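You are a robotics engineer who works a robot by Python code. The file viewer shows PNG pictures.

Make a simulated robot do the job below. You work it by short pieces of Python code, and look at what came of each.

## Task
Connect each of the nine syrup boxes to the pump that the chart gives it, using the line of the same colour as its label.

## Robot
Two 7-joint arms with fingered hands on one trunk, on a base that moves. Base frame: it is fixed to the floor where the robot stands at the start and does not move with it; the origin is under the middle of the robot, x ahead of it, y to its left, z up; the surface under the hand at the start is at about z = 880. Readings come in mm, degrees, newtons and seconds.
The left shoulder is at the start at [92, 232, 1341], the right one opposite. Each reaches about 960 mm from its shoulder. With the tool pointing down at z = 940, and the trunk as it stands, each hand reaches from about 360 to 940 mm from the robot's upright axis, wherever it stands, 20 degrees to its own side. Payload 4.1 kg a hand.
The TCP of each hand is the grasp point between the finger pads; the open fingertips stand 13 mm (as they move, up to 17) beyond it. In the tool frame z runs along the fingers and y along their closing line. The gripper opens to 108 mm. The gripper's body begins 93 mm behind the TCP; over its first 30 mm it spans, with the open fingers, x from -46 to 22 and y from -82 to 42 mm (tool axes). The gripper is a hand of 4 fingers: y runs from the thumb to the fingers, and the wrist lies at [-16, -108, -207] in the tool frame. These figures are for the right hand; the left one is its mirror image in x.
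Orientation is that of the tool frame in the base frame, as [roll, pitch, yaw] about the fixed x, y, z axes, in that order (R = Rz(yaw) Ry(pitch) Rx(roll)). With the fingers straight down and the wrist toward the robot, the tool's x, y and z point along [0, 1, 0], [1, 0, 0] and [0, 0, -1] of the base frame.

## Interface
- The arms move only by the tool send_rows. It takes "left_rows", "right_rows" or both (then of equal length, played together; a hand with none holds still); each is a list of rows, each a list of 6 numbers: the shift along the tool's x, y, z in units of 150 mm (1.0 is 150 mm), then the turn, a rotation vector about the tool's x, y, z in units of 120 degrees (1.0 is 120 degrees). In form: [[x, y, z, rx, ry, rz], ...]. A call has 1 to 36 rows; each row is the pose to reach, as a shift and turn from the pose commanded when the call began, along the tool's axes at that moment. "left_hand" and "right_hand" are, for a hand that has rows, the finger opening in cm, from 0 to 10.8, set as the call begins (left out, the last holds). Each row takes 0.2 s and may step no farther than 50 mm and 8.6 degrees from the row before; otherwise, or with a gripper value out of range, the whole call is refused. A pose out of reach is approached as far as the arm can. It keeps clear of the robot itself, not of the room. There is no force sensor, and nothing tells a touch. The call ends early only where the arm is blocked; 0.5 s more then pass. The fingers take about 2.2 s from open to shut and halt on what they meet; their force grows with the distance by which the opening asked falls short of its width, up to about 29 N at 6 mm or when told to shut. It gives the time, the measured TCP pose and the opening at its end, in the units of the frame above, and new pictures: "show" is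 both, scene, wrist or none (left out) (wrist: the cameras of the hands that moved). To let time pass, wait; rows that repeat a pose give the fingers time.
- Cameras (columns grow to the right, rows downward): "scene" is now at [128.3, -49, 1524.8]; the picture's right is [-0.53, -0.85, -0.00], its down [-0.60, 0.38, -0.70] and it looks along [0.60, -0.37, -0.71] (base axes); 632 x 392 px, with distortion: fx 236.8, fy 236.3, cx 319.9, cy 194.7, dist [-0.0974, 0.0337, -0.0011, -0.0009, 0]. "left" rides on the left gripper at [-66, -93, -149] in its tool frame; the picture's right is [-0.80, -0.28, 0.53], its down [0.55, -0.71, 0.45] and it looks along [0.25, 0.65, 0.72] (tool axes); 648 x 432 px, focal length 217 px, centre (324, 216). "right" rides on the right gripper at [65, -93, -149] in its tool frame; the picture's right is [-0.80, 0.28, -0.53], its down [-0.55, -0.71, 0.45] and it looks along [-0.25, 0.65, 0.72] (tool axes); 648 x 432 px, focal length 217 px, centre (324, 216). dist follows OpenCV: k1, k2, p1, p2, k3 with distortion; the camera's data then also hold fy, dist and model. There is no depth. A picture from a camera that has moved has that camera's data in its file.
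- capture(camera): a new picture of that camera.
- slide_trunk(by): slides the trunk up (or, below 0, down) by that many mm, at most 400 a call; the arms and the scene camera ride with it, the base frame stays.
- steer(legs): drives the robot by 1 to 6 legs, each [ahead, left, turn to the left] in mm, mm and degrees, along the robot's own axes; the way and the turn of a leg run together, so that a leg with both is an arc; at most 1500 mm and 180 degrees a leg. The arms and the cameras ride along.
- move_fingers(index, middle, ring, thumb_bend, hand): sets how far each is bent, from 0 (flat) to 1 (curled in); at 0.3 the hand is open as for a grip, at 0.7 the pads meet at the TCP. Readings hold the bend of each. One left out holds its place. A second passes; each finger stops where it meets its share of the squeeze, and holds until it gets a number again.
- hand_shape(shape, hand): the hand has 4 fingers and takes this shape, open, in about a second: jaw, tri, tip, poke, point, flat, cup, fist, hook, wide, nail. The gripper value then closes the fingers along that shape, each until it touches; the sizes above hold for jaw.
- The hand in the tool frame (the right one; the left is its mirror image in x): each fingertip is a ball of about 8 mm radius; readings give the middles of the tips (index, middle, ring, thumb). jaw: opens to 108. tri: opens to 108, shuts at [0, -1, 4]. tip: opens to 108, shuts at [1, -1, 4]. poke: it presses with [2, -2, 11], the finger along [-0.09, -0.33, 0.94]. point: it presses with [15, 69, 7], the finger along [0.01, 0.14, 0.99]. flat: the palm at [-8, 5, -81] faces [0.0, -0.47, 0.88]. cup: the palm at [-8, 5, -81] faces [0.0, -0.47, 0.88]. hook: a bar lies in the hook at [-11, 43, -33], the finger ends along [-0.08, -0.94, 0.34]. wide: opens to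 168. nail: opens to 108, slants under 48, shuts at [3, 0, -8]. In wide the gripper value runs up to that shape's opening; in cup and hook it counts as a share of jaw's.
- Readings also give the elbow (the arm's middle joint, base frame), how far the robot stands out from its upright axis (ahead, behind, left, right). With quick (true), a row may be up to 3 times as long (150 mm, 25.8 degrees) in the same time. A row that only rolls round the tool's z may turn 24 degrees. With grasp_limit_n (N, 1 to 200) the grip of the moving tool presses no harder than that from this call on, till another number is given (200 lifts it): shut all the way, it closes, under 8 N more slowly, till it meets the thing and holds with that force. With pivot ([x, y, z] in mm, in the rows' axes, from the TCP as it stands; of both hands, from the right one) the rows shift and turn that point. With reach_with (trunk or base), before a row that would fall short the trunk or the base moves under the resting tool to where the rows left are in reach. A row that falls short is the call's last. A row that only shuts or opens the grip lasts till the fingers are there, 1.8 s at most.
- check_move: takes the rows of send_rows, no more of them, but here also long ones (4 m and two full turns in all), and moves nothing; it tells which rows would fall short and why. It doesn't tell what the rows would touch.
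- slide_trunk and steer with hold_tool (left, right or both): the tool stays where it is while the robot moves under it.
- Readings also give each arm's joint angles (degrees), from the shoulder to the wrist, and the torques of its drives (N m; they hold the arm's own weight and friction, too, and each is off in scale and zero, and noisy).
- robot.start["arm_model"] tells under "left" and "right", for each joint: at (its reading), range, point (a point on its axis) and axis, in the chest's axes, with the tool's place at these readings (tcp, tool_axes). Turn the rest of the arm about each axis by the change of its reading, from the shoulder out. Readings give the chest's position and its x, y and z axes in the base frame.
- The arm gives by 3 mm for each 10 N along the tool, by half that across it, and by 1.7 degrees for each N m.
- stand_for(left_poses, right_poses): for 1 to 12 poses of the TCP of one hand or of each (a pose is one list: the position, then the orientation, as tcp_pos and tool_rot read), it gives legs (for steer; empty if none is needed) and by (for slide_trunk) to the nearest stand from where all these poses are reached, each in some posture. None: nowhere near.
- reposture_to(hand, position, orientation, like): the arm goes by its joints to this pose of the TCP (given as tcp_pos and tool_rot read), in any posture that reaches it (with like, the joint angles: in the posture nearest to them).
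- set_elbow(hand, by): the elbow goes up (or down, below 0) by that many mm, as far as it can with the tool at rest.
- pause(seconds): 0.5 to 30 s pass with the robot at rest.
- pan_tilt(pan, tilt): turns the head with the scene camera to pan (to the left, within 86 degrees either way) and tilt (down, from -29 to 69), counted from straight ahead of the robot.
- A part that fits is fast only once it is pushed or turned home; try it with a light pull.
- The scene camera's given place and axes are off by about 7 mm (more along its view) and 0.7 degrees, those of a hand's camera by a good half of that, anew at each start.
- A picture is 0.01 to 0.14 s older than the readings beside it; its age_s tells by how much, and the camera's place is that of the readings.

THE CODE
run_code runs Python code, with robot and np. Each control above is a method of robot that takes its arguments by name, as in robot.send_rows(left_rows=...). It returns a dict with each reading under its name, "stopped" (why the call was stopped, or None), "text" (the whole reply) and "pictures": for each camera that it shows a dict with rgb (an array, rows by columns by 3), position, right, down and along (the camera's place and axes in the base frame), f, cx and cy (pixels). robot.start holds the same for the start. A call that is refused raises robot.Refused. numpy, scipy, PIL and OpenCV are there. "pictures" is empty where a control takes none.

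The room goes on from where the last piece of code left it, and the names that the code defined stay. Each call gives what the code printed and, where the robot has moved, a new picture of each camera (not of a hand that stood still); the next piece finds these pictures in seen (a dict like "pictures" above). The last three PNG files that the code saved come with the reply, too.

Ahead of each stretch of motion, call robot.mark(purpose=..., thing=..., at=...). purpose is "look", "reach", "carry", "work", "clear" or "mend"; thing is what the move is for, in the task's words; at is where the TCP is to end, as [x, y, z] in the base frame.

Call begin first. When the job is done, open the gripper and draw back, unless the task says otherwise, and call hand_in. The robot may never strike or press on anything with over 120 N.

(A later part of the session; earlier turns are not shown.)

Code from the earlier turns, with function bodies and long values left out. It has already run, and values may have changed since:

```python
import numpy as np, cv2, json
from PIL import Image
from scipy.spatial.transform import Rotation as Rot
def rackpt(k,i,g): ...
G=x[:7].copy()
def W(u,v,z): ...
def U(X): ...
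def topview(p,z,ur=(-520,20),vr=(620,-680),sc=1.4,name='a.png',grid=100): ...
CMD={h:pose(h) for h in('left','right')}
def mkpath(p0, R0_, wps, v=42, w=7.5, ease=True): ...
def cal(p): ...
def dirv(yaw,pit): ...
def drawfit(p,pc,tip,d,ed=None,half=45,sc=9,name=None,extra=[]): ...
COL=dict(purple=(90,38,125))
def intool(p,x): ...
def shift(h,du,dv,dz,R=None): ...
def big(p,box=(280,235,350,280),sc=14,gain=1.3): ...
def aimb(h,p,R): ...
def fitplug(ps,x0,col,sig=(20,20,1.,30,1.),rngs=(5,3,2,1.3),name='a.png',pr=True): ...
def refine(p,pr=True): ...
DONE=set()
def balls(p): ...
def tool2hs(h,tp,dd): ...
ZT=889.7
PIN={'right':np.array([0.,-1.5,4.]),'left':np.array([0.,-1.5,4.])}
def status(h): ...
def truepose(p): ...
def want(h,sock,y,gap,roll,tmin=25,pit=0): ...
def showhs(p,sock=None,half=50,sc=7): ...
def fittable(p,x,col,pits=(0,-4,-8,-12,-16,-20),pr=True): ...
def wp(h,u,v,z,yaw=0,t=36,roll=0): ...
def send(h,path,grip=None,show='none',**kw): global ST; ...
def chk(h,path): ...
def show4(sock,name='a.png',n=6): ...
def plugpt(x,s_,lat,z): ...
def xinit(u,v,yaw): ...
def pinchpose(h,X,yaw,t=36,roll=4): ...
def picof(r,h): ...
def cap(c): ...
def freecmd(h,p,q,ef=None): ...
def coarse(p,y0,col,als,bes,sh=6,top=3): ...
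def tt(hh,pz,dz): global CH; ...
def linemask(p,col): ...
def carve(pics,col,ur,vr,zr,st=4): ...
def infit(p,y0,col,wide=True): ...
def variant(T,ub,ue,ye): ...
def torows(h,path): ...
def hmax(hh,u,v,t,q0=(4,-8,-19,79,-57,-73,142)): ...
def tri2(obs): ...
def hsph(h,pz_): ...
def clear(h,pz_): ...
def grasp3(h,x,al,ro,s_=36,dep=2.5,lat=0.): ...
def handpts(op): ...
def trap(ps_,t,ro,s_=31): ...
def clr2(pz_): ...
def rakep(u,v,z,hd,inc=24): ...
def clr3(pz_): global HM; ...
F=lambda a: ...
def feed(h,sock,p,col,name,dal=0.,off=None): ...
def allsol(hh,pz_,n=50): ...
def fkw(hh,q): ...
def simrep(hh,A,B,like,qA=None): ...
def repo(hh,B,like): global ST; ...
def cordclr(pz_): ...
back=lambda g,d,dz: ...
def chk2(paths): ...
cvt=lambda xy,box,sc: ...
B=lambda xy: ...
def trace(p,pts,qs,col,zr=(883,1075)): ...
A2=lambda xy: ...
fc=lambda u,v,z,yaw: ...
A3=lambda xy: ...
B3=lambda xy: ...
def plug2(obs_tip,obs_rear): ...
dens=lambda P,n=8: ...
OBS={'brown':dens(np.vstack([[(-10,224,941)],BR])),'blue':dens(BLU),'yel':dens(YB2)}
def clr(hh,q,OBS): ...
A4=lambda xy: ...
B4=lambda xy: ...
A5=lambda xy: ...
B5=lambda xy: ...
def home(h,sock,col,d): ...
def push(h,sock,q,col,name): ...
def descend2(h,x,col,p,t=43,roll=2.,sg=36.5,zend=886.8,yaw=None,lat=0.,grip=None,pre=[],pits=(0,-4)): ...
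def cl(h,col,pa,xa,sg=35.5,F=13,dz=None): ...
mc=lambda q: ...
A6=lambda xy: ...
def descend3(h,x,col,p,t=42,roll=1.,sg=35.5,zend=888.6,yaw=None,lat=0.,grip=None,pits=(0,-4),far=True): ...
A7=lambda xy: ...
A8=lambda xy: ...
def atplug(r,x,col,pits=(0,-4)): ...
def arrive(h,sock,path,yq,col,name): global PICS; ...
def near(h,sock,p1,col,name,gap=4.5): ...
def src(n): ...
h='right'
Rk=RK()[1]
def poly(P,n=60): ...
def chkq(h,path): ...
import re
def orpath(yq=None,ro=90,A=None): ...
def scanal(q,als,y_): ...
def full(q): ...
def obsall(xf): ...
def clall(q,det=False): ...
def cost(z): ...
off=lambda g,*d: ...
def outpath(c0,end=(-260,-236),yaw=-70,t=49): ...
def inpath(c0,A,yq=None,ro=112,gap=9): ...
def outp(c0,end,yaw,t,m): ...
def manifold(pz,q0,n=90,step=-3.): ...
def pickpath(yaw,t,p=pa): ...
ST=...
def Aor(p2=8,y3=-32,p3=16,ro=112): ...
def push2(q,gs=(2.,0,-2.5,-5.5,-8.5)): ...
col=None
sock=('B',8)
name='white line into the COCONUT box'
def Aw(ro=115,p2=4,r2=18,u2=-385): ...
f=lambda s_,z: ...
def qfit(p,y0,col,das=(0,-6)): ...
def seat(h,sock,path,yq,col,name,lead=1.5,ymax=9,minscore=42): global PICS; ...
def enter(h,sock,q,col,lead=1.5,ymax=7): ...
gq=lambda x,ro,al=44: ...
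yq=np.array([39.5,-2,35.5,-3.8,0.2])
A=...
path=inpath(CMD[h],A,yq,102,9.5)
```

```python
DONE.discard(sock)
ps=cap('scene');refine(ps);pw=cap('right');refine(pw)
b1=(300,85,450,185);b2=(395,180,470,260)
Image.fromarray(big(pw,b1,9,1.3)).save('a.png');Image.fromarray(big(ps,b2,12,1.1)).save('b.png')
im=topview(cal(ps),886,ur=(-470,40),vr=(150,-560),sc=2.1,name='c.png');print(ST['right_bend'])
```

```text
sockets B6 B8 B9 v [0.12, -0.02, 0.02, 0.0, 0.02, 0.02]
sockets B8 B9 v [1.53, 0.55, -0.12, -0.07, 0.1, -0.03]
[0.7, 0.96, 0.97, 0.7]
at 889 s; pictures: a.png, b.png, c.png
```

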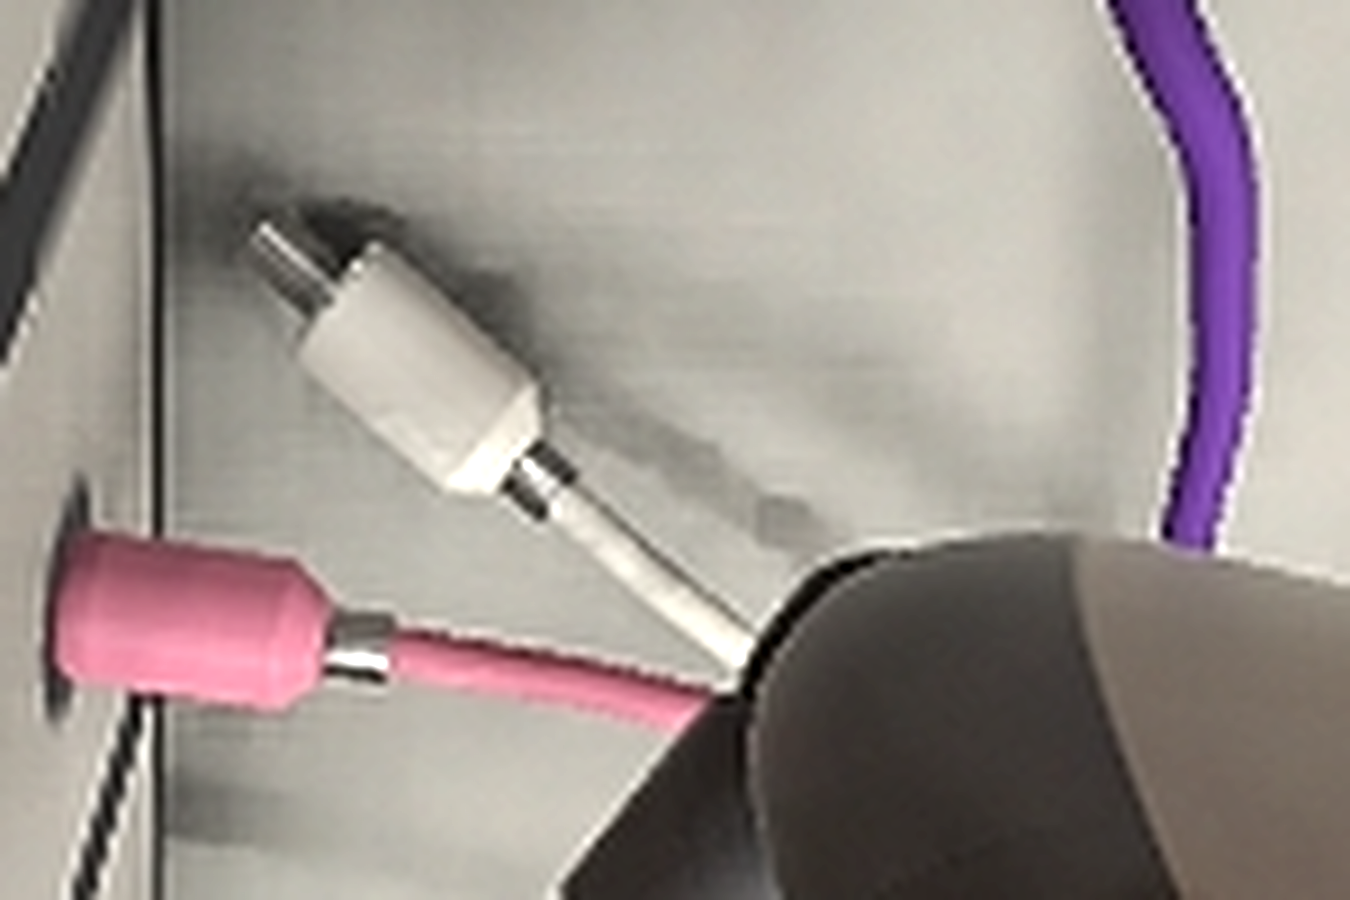

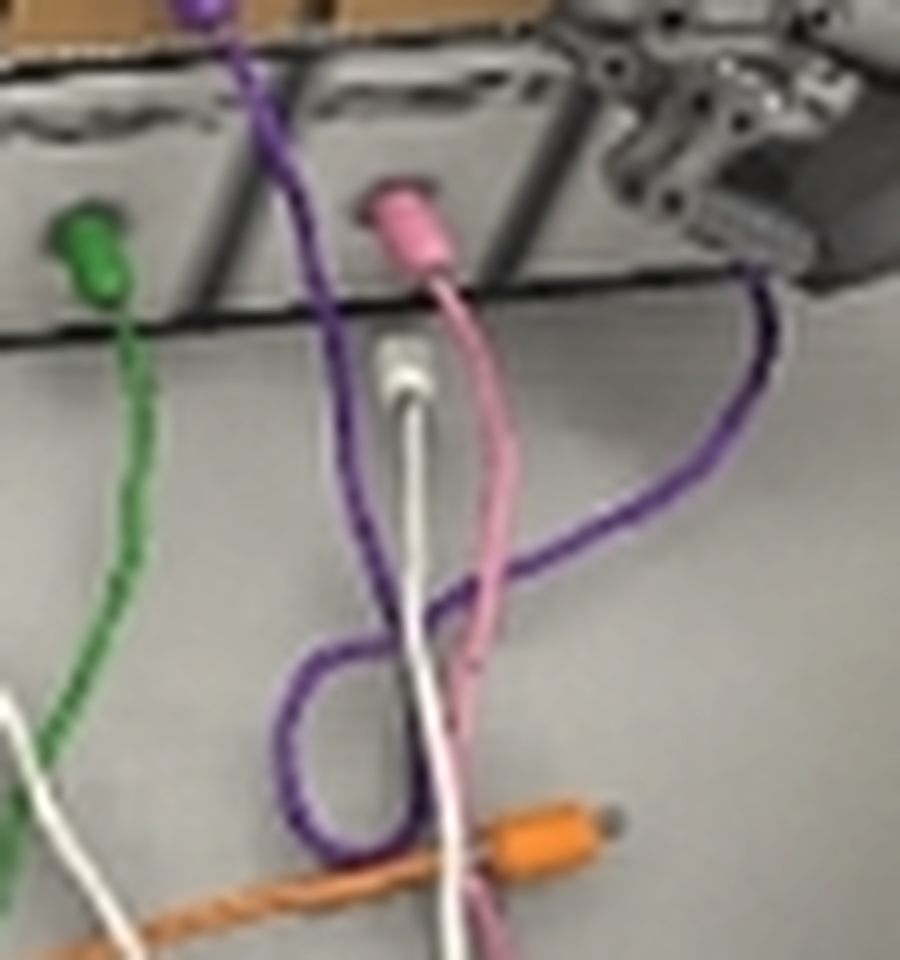

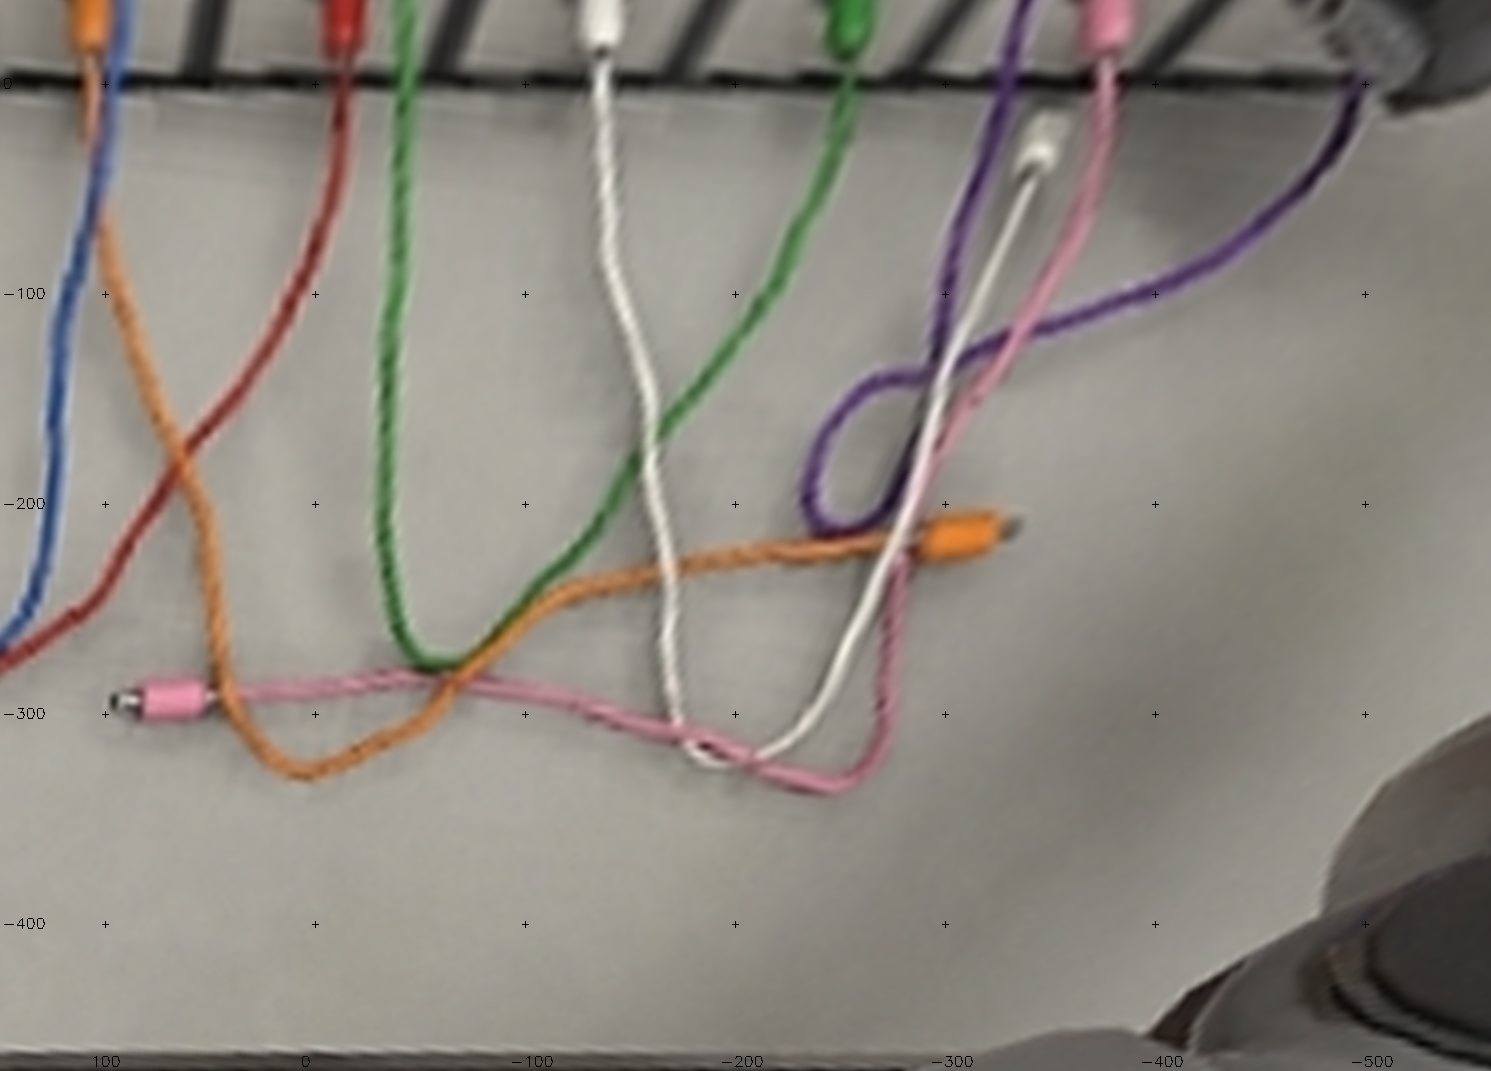

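```python
col=COL['pink'];sock=('B',9);name='pink line into the GRAPEFRUIT box';cB=U(rackpt(*sock,G));print(cB)
xk=fitplug([ps],xinit(-293,96,92),col,name='a.png')
OBS['white6']=poly([(-30,-112,941),(-50,-112,940),(-100,-128,925),(-160,-152,905),(-230,-166,890),(-300,-172,886),(-322,-190,886),(-300,-232,888),(-230,-270,900),(-150,-290,915),(-90,-315,908),(-40,-338,895)],90)
OBS['orange']=poly([(-45,112,941),(-100,92,922),(-175,60,897),(-240,48,886),(-292,42,891),(-328,3,885),(-300,-55,887),(-245,-112,886),(-225,-220,886),(-215,-330,890)],90)
sub={k:OBS[k] for k in('green','green7','purple','purple9','redP','white6','orange','blue','redB')}
c0=CMD[h];hv=aimb(h,*pinchpose(h,plugpt(xk,50,0,945),xk[3],40,1))
toK=mkpath(*c0,[off(c0,-45,0,0),wp(h,-200,-335,1060,8,36,70),wp(h,-320,-170,1020,48,40,25),hv],v=46,w=8.2)
print(len(toK),[mc(q) for q in toK]);print(chkq(h,toK+[aimb(h,*pinchpose(h,plugpt(xk,35,0,889),xk[3],40,1))]))
```

```text
[   0.6 -447.6 1060.8]
plug [-293.3   94.4  889.8   92.     0.1] med 0.26 n 28
20 [40, 71, 81, 98, 113, 123, 125, 125, 124, 120, 119, 118, 112, 108, 100, 70, 46, 38, 24, 19]
(True, 'every row is in reach')
at 889 s; pictures: scene, a.png
```

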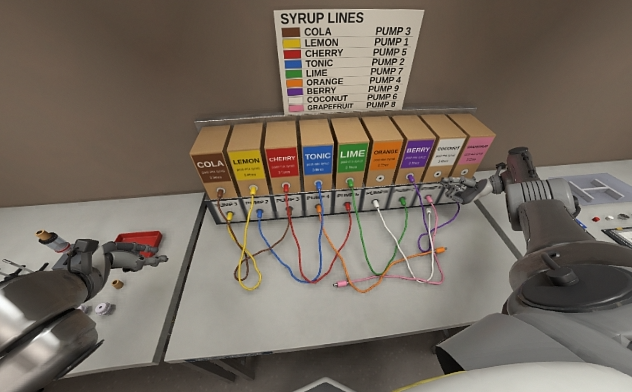

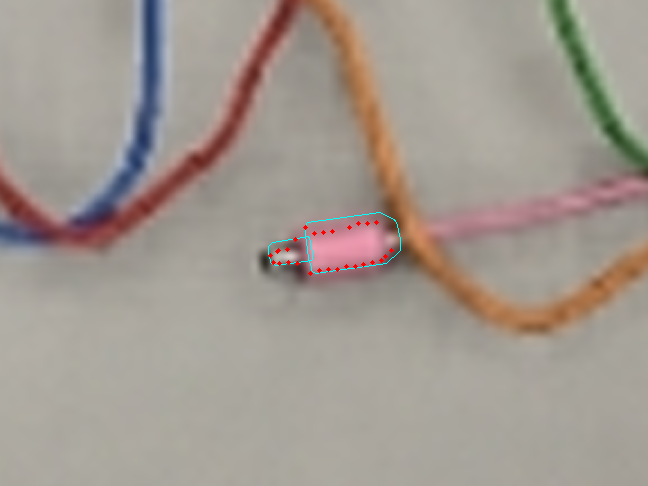

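```python
for t in(28,33,38,43):
    for dy in(0,-10):
        q=pinchpose(h,plugpt(xk,35,0,889),xk[3]+dy,t,1);print(t,dy,{k:v for k,v in clr(h,q,sub).items() if v[0]<20 and k!='table'})
for al in(28,34,40):
    print(al,[(ro,tt(h,grasp3(h,np.r_[cB+[20,0,0],0,0],al,ro,35.5,0.5),0)[-8:]) for ro in(20,35,50,65,80)])
print(OBS['green'][-20::3].round())
```

```text
28 0 {'green': (8, 14), 'orange': (4, 5)}
28 -10 {'green': (12, 14), 'orange': (0, 5)}
33 0 {'green': (4, 14), 'orange': (4, 5)}
33 -10 {'green': (8, 14), 'orange': (0, 5)}
38 0 {'green': (2, 14), 'orange': (4, 1)}
38 -10 {'green': (4, 14), 'orange': (0, 5)}
43 0 {'green': (2, 14), 'orange': (3, 1)}
43 -10 {'green': (2, 14), 'orange': (0, 5)}
28 [(20, '] e0 m33'), (35, '] e0 m27'), (50, '] e0 m28'), (65, ' e11 m25'), (80, 'e136 m24')]
34 [(20, '] e0 m36'), (35, '] e0 m30'), (50, '] e0 m29'), (65, '] e0 m30'), (80, ' e84 m27')]
40 [(20, '] e0 m40'), (35, '] e0 m33'), (50, '] e0 m31'), (65, '] e0 m32'), (80, ' e10 m13')]
[[-192.  -13.  983.]
 [-206.  -17.  972.]
 [-216.  -20.  963.]
 [-232.  -25.  951.]
 [-242.  -29.  942.]
 [-254.  -36.  929.]
 [-266.  -44.  916.]]
at 889 s; pictures: none, as the robot has not moved
```

```python
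robot.mark(purpose='reach',thing='pink line, free plug',at=list(map(float,plugpt(xk,35,0,889))))
r=send(h,toK,grip=3.1,show='wrist');ph=picof(r,h);refine(ph);status(h);print(ST['right_bend'])
for b in(.86,.8,.74,0.):
    r=robot.move_fingers(ring=b,hand=h);ST=r;print(b,r['right_bend'],r['right_fingertips'],r['right_opening'],r['time_s'])
print(r['text'][:200])
```

```text
r 20 rows err [-1.4 -1.   2.1] open 31.8 q [-24  30 -15 128  28 -45  47]
sockets  v 0
pinch [-292.9   43.9  946.5] [[0.4, 23.6, 3.5], [-9.3, -4.1, -51.3], [-26.2, -8.1, -60.1], [-2.0, -23.9, 2.7]] [0.04, 5.64, 2.18, 9.24, -0.47, 1.08, 0.06] t 894.4
[0.58, 0.93, 0.95, 0.58]
0.86 [0.58, 0.93, 0.93, 0.58] [[0.4, 23.6, 3.5], [-9.3, -4.1, -51.3], [-28.3, -11.5, -53.9], [-2.0, -23.9, 2.7]] 32.0 895.7
0.8 [0.58, 0.93, 0.88, 0.58] [[0.4, 23.6, 3.5], [-9.3, -4.1, -51.3], [-28.9, -11.9, -44.9], [-2.0, -23.9, 2.7]] 32.0 897.0
0.74 [0.58, 0.93, 0.84, 0.58] [[0.4, 23.6, 3.5], [-9.3, -4.1, -51.3], [-28.3, -9.9, -33.7], [-2.0, -23.9, 2.7]] 32.0 898.3
0.0 [0.58, 0.93, 0.76, 0.58] [[0.4, 23.6, 3.5], [-9.3, -4.1, -51.3], [-30.5, 1.1, -19.0], [-2.0, -23.9, 2.7]] 32.0 899.6
time_s: 899.6
left_tcp_pos: [539.4, 223.8, 1138.1]
left_tool_rot: [-166.1, 43.3, 134.2]
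left_opening: 31.5
left_shape: tip
left_bend: [0.58, 0.93, 0.95, 0.59]
left_fingertips: [[0.1, 22.7, 4.5], [9.0,
at 900 s; pictures: scene, right
```

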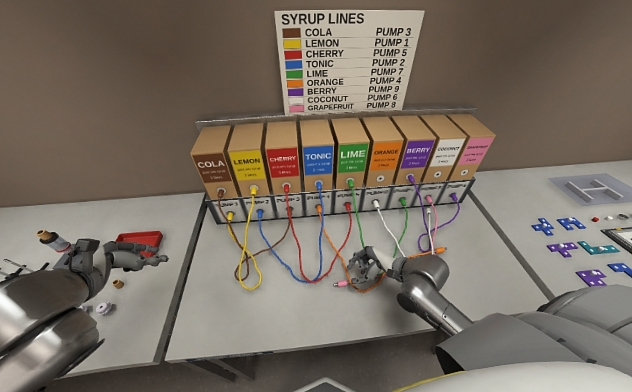

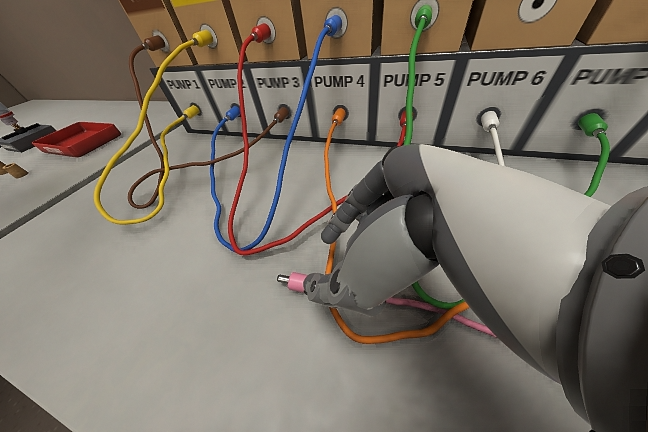

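```python
print('\n'.join(l for l in r['text'].split('\n') if not l.startswith(('left_','chest'))))
r=robot.pause(seconds=0.5);ST=r;print(r['right_bend'],r['right_fingertips'],r['time_s'])
```

```text
time_s: 899.6
right_tcp_pos: [411.2, -243.4, 949.6]
right_tool_rot: [-178.5, -39.9, 75.9]
right_opening: 32.0
right_shape: fingers
right_bend: [0.58, 0.93, 0.76, 0.58]
right_fingertips: [[0.4, 23.6, 3.5], [-9.3, -4.1, -51.3], [-30.5, 1.1, -19.0], [-2.0, -23.9, 2.7]]
right_joint angles: [-23.9, 29.7, -14.6, 128.3, 28.1, -44.7, 46.9]
right_joint torques: [0.35, 4.98, 1.63, 8.53, -0.52, 0.9, 0.1]
right_elbow: [-65.3, -415.6, 1101.8]
trunk travel left (down, up): [-925.0, 15.0]
robot x, y, heading: [-1.8, 0.6, -0.2]
stands out: [577.0, 289.0, 633.0, 491.0]
head pan, tilt: [-21.9, 45.0]
[0.58, 0.93, 0.72, 0.58] [[0.4, 23.6, 3.5], [-9.3, -4.1, -51.3], [-30.0, 11.6, -13.1], [-2.0, -23.9, 2.7]] 900.2
at 900 s; pictures: scene
```

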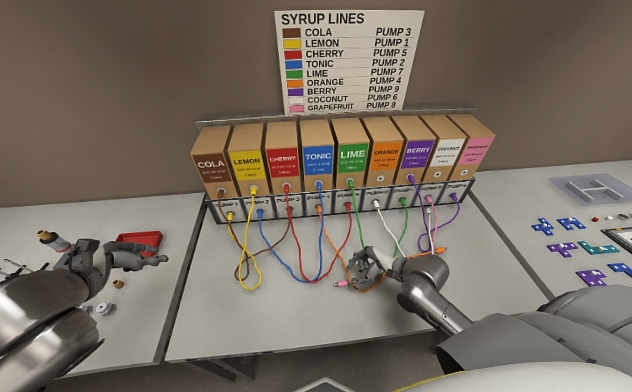

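```python
r=send(h,[CMD[h]],grasp_limit_n=200);print(r['right_shape'],r['right_bend'],r['right_fingertips'],r['time_s'])
r=robot.move_fingers(ring=0.,hand=h);ST=r;print(r['right_bend'],r['right_fingertips'],r['time_s'])
```

```text
r 1 rows err [-1.5 -1.2  2.2] open 32.0 q [-24  30 -15 128  28 -45  47]
fingers [0.58, 0.93, 0.48, 0.58] [[0.4, 23.6, 3.5], [-9.3, -4.1, -51.3], [-29.6, 39.3, -5.8], [-2.0, -23.9, 2.7]] 900.9
[0.58, 0.93, 0.1, 0.58] [[0.4, 23.6, 3.5], [-9.3, -4.1, -51.3], [-33.2, 93.9, -17.3], [-2.0, -23.9, 2.7]] 902.4
at 902 s; pictures: scene
```

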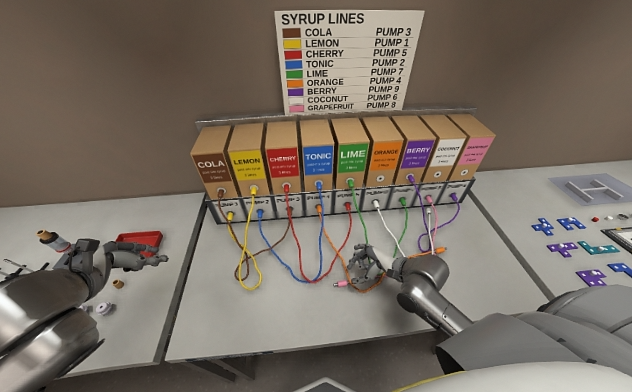

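```python
x1=fitplug([ph],xk,col,sig=(20,20,.5,5,1),name=None);print(x1)
xk=np.array([(x1[0]+xk[0])/2,(x1[1]+xk[1])/2,ZT,92,0]);TP=37
f=lambda s_,z:freecmd(h,ph,pinchpose(h,plugpt(xk,s_,0,z),xk[3],TP,-1),ef=[-1.2,-1,1.8])
path=[f(44,930),f(38,912),f(35,902)]
if chk(h,path):
    r=send(h,path,show='wrist');ph=picof(r,h);refine(ph);status(h);print(r['right_bend'])
    x1=fitplug([ph],xk,col,sig=(20,20,.5,10,1),name=None);x1=fittable(ph,x1,col,pits=(0,-4));print(x1,tool2hs(h,*intool(ph,x1)))
    Image.fromarray(drawfit(ph,cal(ph),W(*x1[:3]),dirv(*x1[3:]),half=50,sc=7,extra=balls(ph))).save('a.png')
    t_,R_t=truepose(ph);print([U(t_+R_t@k).round(1) for k in ph['tips']])
```

```text
plug [-296.2   98.   889.7   93.6    0.4] med 0.21 n 58
[-296.2   98.   889.7   93.6    0.4]
3 every row is in reach
r 3 rows err [-0.8  0.   3.2] open 32.7 q [-23  24 -18 122  21 -41  44]
sockets  v 0
pinch [-294.5   62.7  905. ] [[0.4, 23.6, 3.5], [-9.3, -4.1, -51.3], [-34.6, 104.7, -26.1], [-2.0, -23.9, 2.7]] [-0.19, 4.35, 1.28, 9.4, -0.56, 0.97, 0.13] t 903.4
[0.58, 0.93, 0.0, 0.52]
plug [-295.6   99.1  889.8   92.5    0.3] med 0.22 n 92
[(0, 59), (-4, 53)]
[-295.6   99.1  889.7   92.7    0.1] [ 36.8  -0.4  36.3  -3.5 -14.2]
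[array([-267.1,   63.9,  904.9]), array([-293.8,   22.2,  942.5]), array([-184.3,   21.4,  908.9]), array([-314.5,   59.6,  903.4])]
at 903 s; pictures: scene, right, a.png
```

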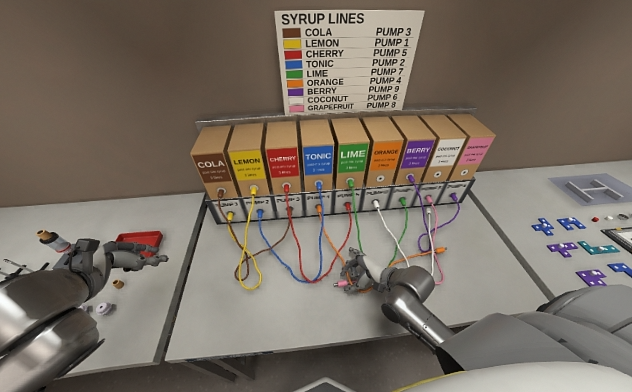

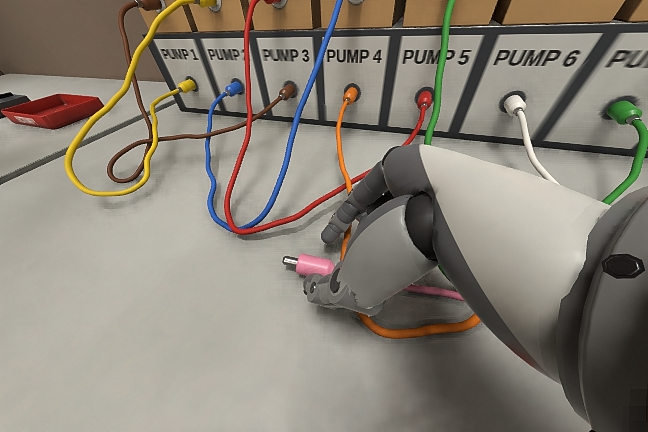

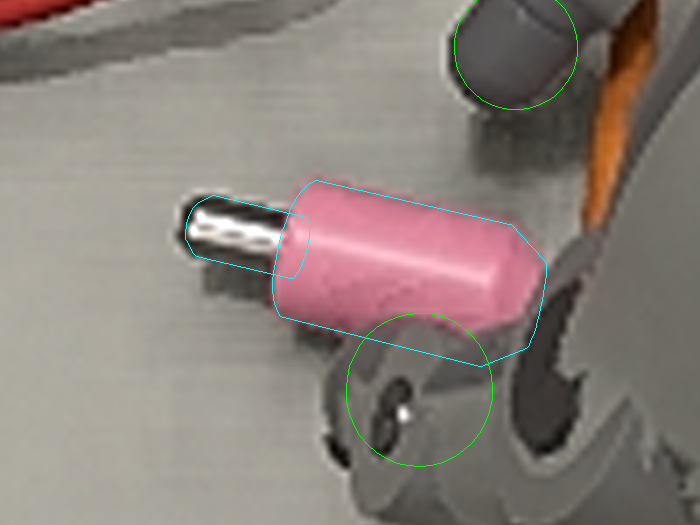

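```python
xk=x1.copy();f=lambda s_,z:freecmd(h,ph,pinchpose(h,plugpt(xk,s_,0.5,z),xk[3],TP,-.5),ef=[-.8,0,2.2])
r=send(h,[f(34.5,896),f(34,891),f(34,888.7)],show='wrist');status(h);pa,xa=atplug(r,xk,col);print(r['right_bend'])
t_,R_t=truepose(pa);print([U(t_+R_t@k).round(1) for k in pa['tips']])
```

```text
r 3 rows err [-3.3 -2.8  4.2] open 31.2 q [-23  25 -19 120  22 -40  42]
pinch [-299.4   62.2  891.8] [[0.4, 23.6, 3.5], [-9.3, -4.1, -51.3], [-34.6, 104.7, -26.1], [-1.3, -23.2, 3.1]] [-0.32, 5.29, 1.65, 6.72, -0.45, 0.18, -0.02] t 904.3
[(0, 79), (-4, 73)]
plug [-294.    99.2  889.7   91.5    0. ] in hand [37.   1.8 35.1  1.  -1.7]
by size [33.5 -0.2 35.   0.9 -1.5]
[0.58, 0.93, 0.0, 0.53]
[array([-270.6,   65.4,  892.2]), array([-296.1,   23.1,  929.9]), array([-187. ,   24.3,  895.3]), array([-317.2,   61.1,  891.2])]
at 904 s; pictures: scene, right, a.png
```

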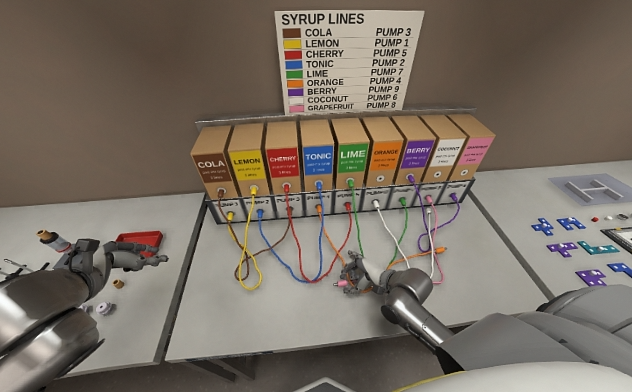

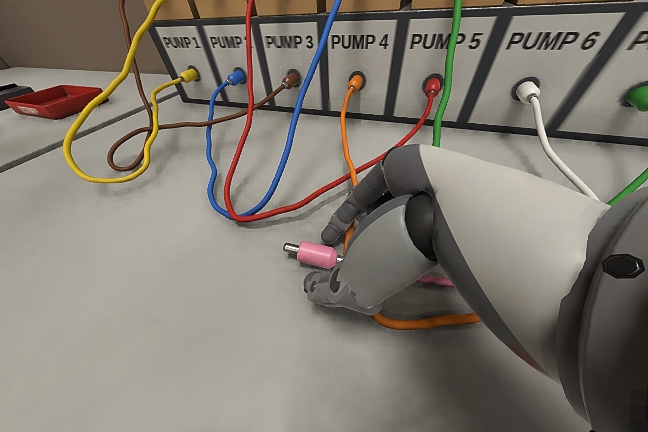

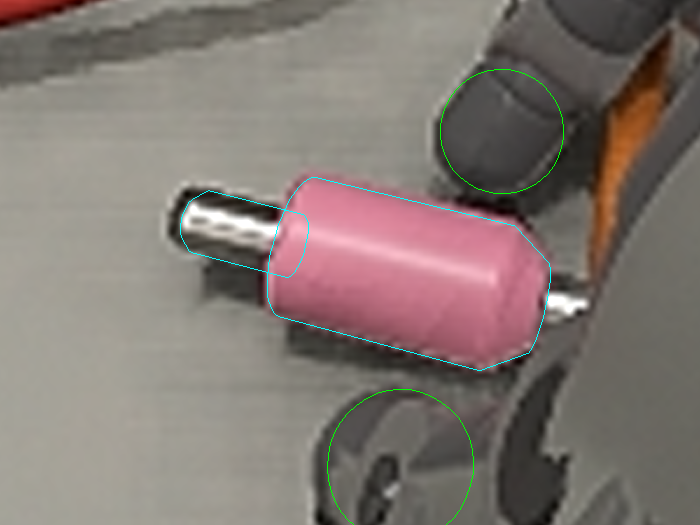

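```python
c=CMD[h];pc_=c[0]+c[1]@PIN[h];R2=Rot.from_rotvec(dirv(xa[3],0)*np.radians(2.2)).as_matrix()@c[1]
q=(pc_+Rk@np.array([1.8,0.3,0.3])-R2@PIN[h],R2);r=send(h,[q])
r=robot.move_fingers(index=.64,thumb_bend=.62,hand=h);ST=r;print(r['right_bend'],r['right_opening']);status(h)
Rb=cap(h);refine(Rb,False);y=qfit(Rb,[37,0,35,-1,0],col,(0,));print(y,Rb['alts']);Image.fromarray(showhs(Rb,half=40,sc=7)).save('b.png')
```

```text
r 1 rows err [-1.6 -2.8  2.6] open 31.6 q [-22  26 -18 120  24 -42  44]
[0.67, 0.93, 0.0, 0.62] 17.5
pinch [-296.1   62.2  890.3] [[4.3, 12.7, 3.9], [-9.3, -4.1, -51.3], [-34.6, 104.7, -26.1], [-1.0, -19.2, 3.2]] [0.64, 4.17, 1.94, 7.78, -0.56, 0.87, -0.06] t 905.8
[35.3  0.3 35.1 -4.  -0.1] [(45, 35.3)]
at 906 s; pictures: scene, right, b.png
```

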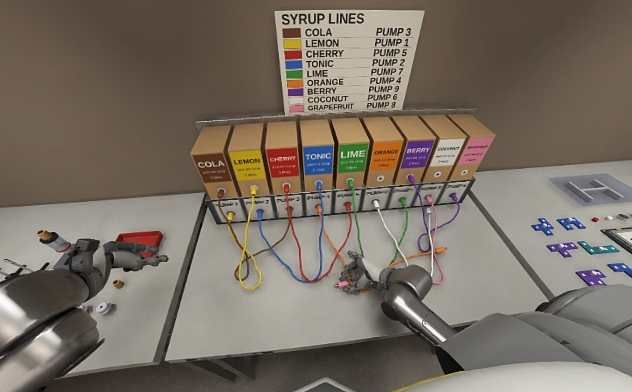

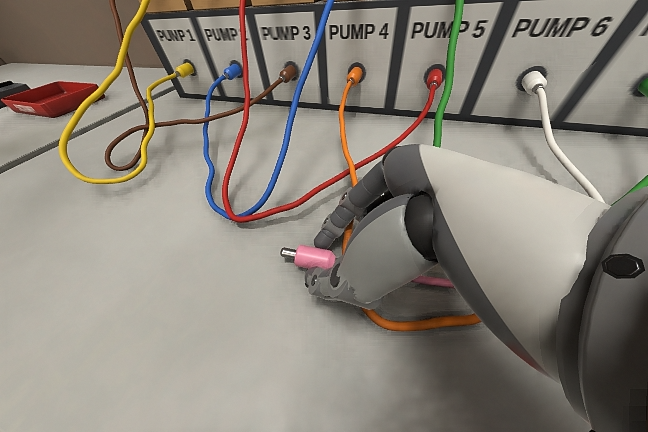

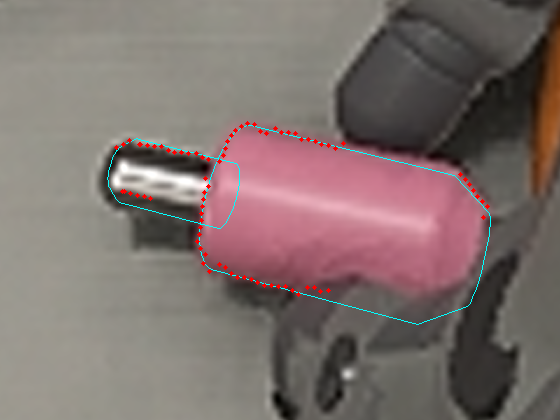

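```python
c=CMD[h];robot.mark(purpose='mend',thing='pink line: square the pinch before gripping',at=list(map(float,c[0]+[0,0,34])))
r=send(h,[off(c,0,0,4),off(c,0,0,18),off(c,0,0,34)],grip=3.0);print(r['right_bend'],r['right_fingertips'])
r=send(h,[CMD[h]],grip=0.9);print(r['right_bend'],r['right_fingertips'],r['time_s'])
r=robot.move_fingers(ring=0.,thumb_bend=.54,hand=h);ST=r;print(r['right_bend'],r['right_fingertips'],r['time_s'])
```

```text
r 3 rows err [-2.6 -1.2  1.7] open 29.4 q [-22  26 -18 126  23 -47  46]
[0.58, 0.93, 0.96, 0.59] [[0.1, 23.4, 4.9], [-9.3, -4.1, -51.3], [-26.8, -6.6, -60.7], [-1.1, -23.6, 2.4]]
r 1 rows err [-2.5 -1.4  1.6] open 10.2 q [-22  26 -18 126  23 -47  46]
[0.66, 0.93, 0.95, 0.66] [[1.1, 11.8, 4.2], [-9.3, -4.1, -51.3], [-27.1, -6.5, -59.7], [-0.4, -12.4, 3.9]] 908.2
[0.66, 0.93, 0.79, 0.55] [[1.0, 12.9, 4.5], [-9.3, -4.1, -51.3], [-28.9, 3.1, -31.1], [-2.1, -30.0, 3.1]] 909.4
at 909 s; pictures: scene, right
```

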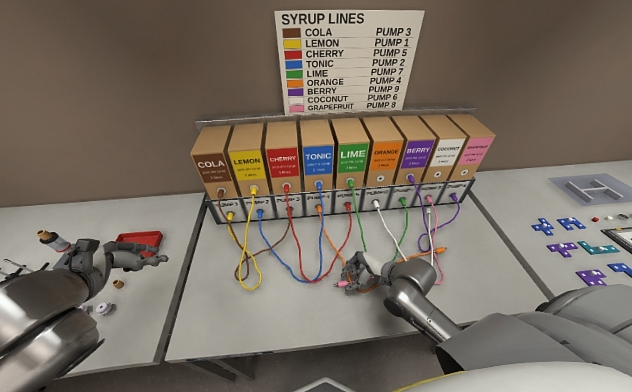

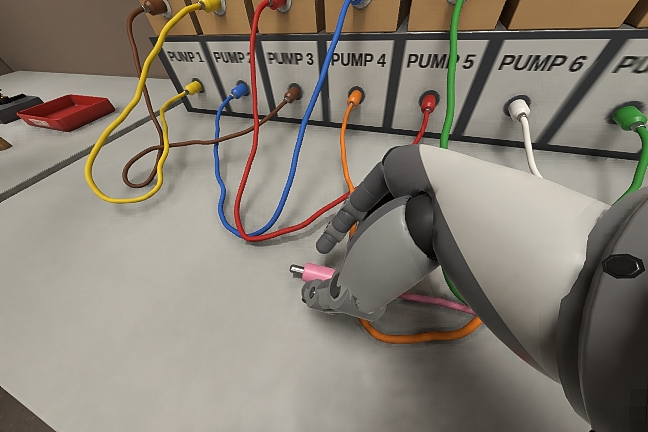

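```python
r=robot.pause(seconds=1.8);ST=r;print(r['right_bend'],r['right_fingertips'])
ph=cap(h);refine(ph,False);x1=fitplug([ph],xa,col,sig=(20,20,.5,6,1),name=None);print(x1)
if r['right_bend'][2]<.25:
    xk=np.r_[x1[:2],ZT,x1[3],0];f=lambda s_,z,lat:freecmd(h,ph,pinchpose(h,plugpt(xk,s_,lat,z),xk[3],TP,1.2),ef=[-2,-2,2.])
    robot.mark(purpose='reach',thing='pink line, free plug',at=list(map(float,f(34,889,0)[0])))
    r=send(h,[f(35,910,-6),f(34.5,898,-6),f(34,891,-5.5),f(34,888.9,-4)],show='wrist');status(h);pa,xa=atplug(r,xk,col);print(r['right_bend'])
    t_,R_t=truepose(pa);print([U(t_+R_t@k).round(1) for k in pa['tips']])
```

```text
[0.66, 0.93, 0.27, 0.55] [[1.0, 12.9, 4.5], [-9.3, -4.1, -51.3], [-32.1, 67.3, -12.3], [-2.4, -29.9, 2.5]]
plug [-296.7   98.6  889.7   93.2    0.6] med 0.12 n 72
[-296.7   98.6  889.7   93.2    0.6]
at 911 s; pictures: scene
```

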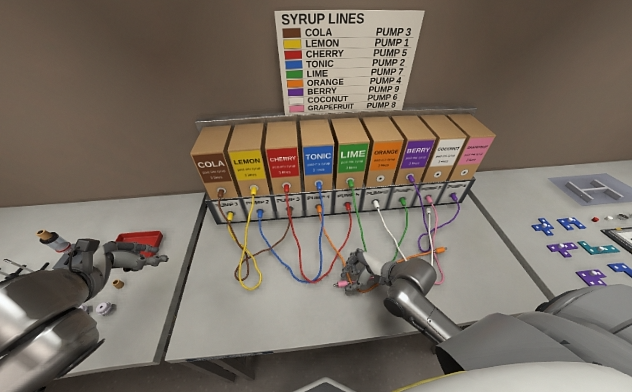

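```python
xk=np.r_[x1[:2],ZT,x1[3]-.7,0];f=lambda s_,z,lat:freecmd(h,ph,pinchpose(h,plugpt(xk,s_,lat,z),xk[3],TP,1.2),ef=[-2,-2,2.])
robot.mark(purpose='reach',thing='pink line, free plug',at=list(map(float,f(34,889,0)[0])))
r=send(h,[f(35,918,-5),f(35,908,-6),f(34.5,898,-6),f(34,891,-5.5),f(34,888.9,-4)],show='wrist');status(h);pa,xa=atplug(r,xk,col);print(r['right_bend'])
t_,R_t=truepose(pa);print([U(t_+R_t@k).round(1) for k in pa['tips']])
```

```text
r 5 rows err [-2.  -1.7  3.8] open 26.2 q [-22  25 -18 120  22 -42  44]
pinch [-293.1   65.   891. ] [[1.0, 12.9, 4.5], [-9.3, -4.1, -51.3], [-33.4, 92.9, -17.4], [-2.2, -29.1, 3.0]] [-1.21, 5.04, 1.0, 4.72, -0.45, -0.53, 0.08] t 912.7
[(0, 81), (-4, 73)]
plug [-298.2   98.2  889.7   92.6    0.1] in hand [36.7  0.3 33.3 -7.1 -0.2]
by size [32.8 -1.6 33.5 -6.9 -0.7]
[0.66, 0.93, 0.1, 0.53]
[array([-276.7,   67. ,  889.8]), array([-291.2,   24.6,  928.5]), array([-194.8,   30.4,  885.8]), array([-318.5,   61.4,  889.6])]
at 913 s; pictures: scene, right, a.png
```

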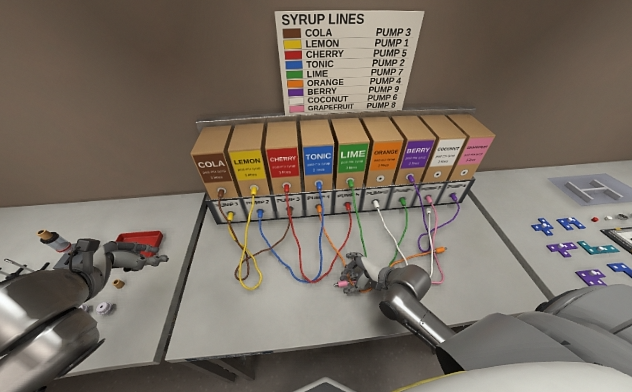

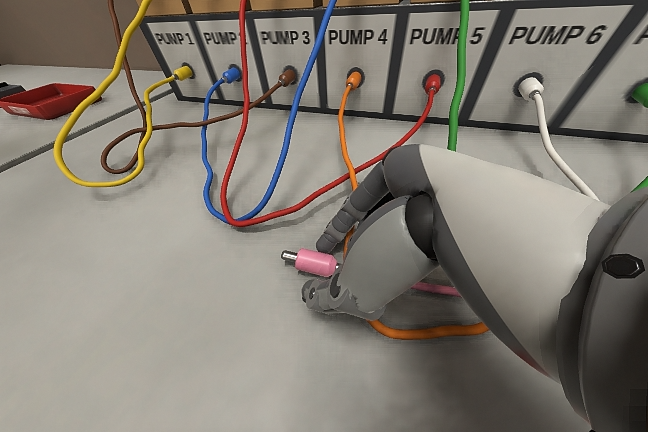

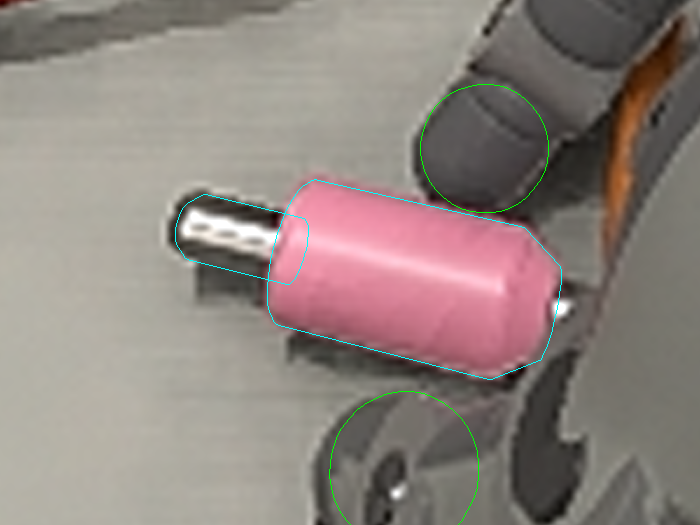

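```python
r=send(h,[shift(h,-3,-.8,1.0)])
r=robot.move_fingers(thumb_bend=.652,hand=h);ST=r;print(r['right_bend'],r['right_opening']);status(h)
Rb=cap(h);refine(Rb,False);y=qfit(Rb,[37,0,34,-1,0],col,(0,));print(y,Rb['alts'],'apart',np.linalg.norm(Rb['tips'][0]-Rb['tips'][3]),'hrel',y[4]+Rb['tips'][[0,3],2].mean()*.8-3.2);Image.fromarray(showhs(Rb,half=40,sc=7)).save('b.png')
```

```text
r 1 rows err [-1.8 -1.7  2.8] open 25.0 q [-22  25 -18 120  22 -42  44]
[0.66, 0.93, 0.0, 0.63] 17.6
pinch [-296.7   62.9  892. ] [[1.0, 12.9, 4.5], [-9.3, -4.1, -51.3], [-34.6, 106.5, -26.2], [-0.4, -20.6, 3.2]] [-0.22, 4.69, 1.62, 6.44, -0.65, 0.48, -0.18] t 914.5
[33.  -2.8 34.1 -5.  -0.8] [(74, 33.0)] apart 33.55443338815305 hrel -0.9434509310974519
at 915 s; pictures: scene, right, b.png
```

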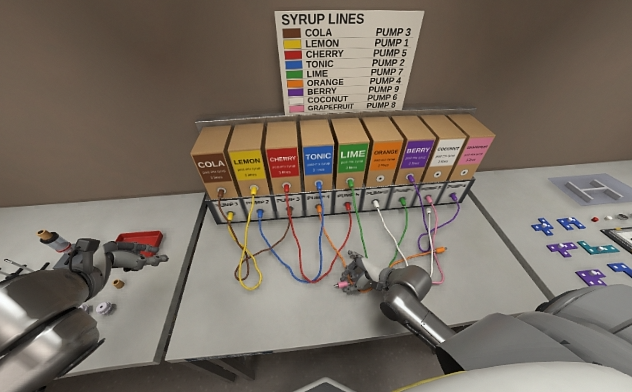

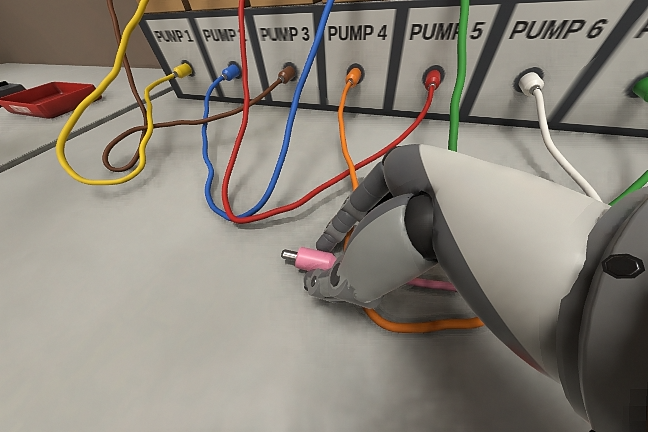

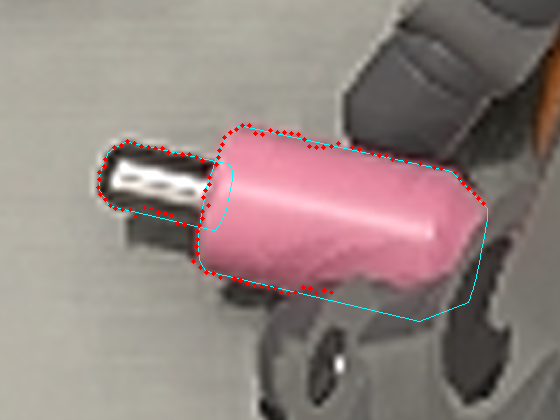

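```python
r=send(h,[shift(h,0,0,-.7)])
r=robot.move_fingers(thumb_bend=.675,hand=h);ST=r;print(r['right_bend'],r['right_opening']);status(h)
Rb=cap(h);refine(Rb,False);y=qfit(Rb,[37,0,34,-1,0],col,(0,));print(y,Rb['alts'],'apart',np.linalg.norm(Rb['tips'][0]-Rb['tips'][3]),'hrel',y[4]+Rb['tips'][[0,3],2].mean()*.8-3.2);Image.fromarray(showhs(Rb,half=40,sc=7)).save('b.png')
```

```text
r 1 rows err [-2.5 -3.   4.4] open 17.5 q [-22  25 -18 120  23 -42  44]
[0.63, 0.93, 0.0, 0.67] 15.1
pinch [-296.3   63.1  891.8] [[1.6, 14.1, 5.2], [-9.3, -4.1, -51.3], [-34.6, 106.5, -26.2], [0.1, -16.3, 3.1]] [-0.93, 4.65, 1.34, 6.05, -0.53, -0.02, -0.31] t 916.1
[35.7 -1.3 34.4 -1.8 -0.1] [(69, 35.7)] apart 30.509342831336106 hrel 0.05535577725514962
at 916 s; pictures: scene, b.png
```

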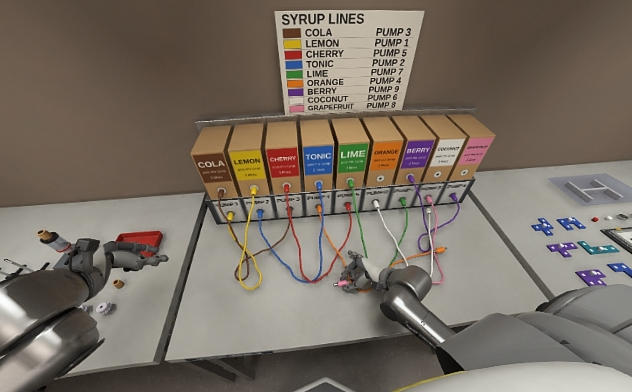

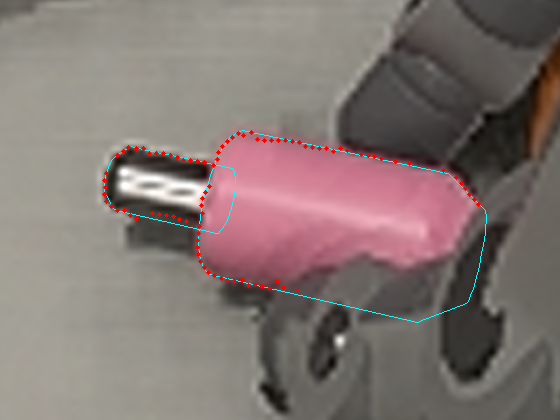

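```python
gq=lambda x,ro,al=36:grasp3(h,np.array(x,float),al,ro,34.5,.2)
c0=CMD[h];ph1=mkpath(*c0,[off(c0,-10,0,9),gq([-375,85,908,100,0],2),gq([-422,48,945,112,6],4)],v=40,w=7)
print(len(ph1),chkq(h,ph1))
def Ak(ro=56,p2=15,z3=1130,u2=-385): return [([-420,0,1000,100,12],12),([u2,-110,1075,66,p2],28),([-290,-290,z3,26,p2],44),([-150,-420,1100,5,10],ro-2),([-45,-446,1065,0,2],ro)]
for kw in(dict(),dict(p2=5),dict(u2=-350),dict(ro=50)):
    p2=inpath(ph1[-1],Ak(**kw),ro=kw.get('ro',56));ok,tx=chkq(h,ph1+p2+[gq([*(cB+[21,0,0]),0,0],kw.get('ro',56),32)]);print(kw,len(p2),ok,re.findall(r'row.*?degrees',tx)[:1],min(mc(q) for q in p2))
```

```text
6 (True, 'every row is in reach')
{} 20 True [] 35
{'p2': 5} 21 False ['row 13, 14 (row 13: joint 1, 4 at its end (1 is at the shoulder); short by 14.0 mm and 4.0 degrees'] 35
{'u2': -350} 20 True [] 35
{'ro': 50} 20 True [] 35
at 916 s; pictures: scene
```

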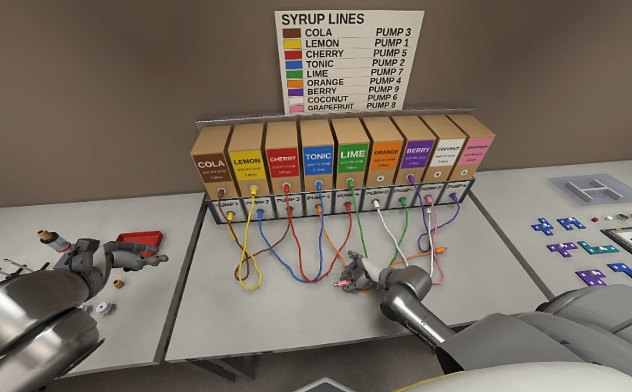

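```python
r=robot.move_fingers(thumb_bend=.686,hand=h);ST=r;print(r['right_bend'],r['right_fingertips'])
robot.mark(purpose='carry',thing=name,at=list(map(float,gq([*cB,0,0],56)[0])))
ph1=mkpath(*c0,[off(c0,-10,0,9),gq([-375,85,908,100,0],2),gq([-422,45,950,106,6],12)],v=40,w=7)
r=send(h,ph1);print(r['right_fingertips'])
r=robot.move_fingers(ring=.77,hand=h);ST=r;print(r['right_bend'],r['right_fingertips'],r['time_s'])
if r['right_bend'][2]<.7: r=robot.pause(seconds=min(1.6,max(.5,(.77-r['right_bend'][2])/.3)));ST=r;print(r['right_bend'],r['right_fingertips'],r['time_s'])
Rb=cap(h);refine(Rb,False);y=qfit(Rb,y,col,(0,-6));print(y,Rb['alts'],'apart',np.linalg.norm(Rb['tips'][0]-Rb['tips'][3]),'hrel',y[4]+Rb['tips'][[0,3],2].mean()*.8-3.2);Image.fromarray(showhs(Rb,half=40,sc=7)).save('b.png')
```

```text
[0.6, 0.93, 0.0, 0.68] [[1.2, 19.2, 6.1], [-9.3, -4.1, -51.3], [-34.6, 106.5, -26.2], [1.5, -10.1, 3.2]]
r 6 rows err [-2.7 -1.8  0.3] open 15.0 q [-34  49 -18 136  48 -40  41]
[[1.5, 14.8, 4.4], [-9.3, -4.1, -51.3], [-34.6, 106.5, -26.2], [-0.3, -15.2, 2.2]]
[0.63, 0.93, 0.34, 0.63] [[1.5, 14.8, 4.4], [-9.3, -4.1, -51.3], [-31.0, 53.5, 4.6], [-0.3, -15.2, 2.2]] 920.1
[0.63, 0.93, 0.44, 0.63] [[1.5, 14.8, 4.4], [-9.3, -4.1, -51.3], [-30.7, 39.9, 6.3], [-0.3, -15.2, 2.2]] 921.5
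[24.5 -7.8 34.1 -0.8 -0.2] [(79, 26.5), (85, 24.5)] apart 30.134365764024302 hrel -0.7986844782988647
at 921 s; pictures: scene, right, b.png
```

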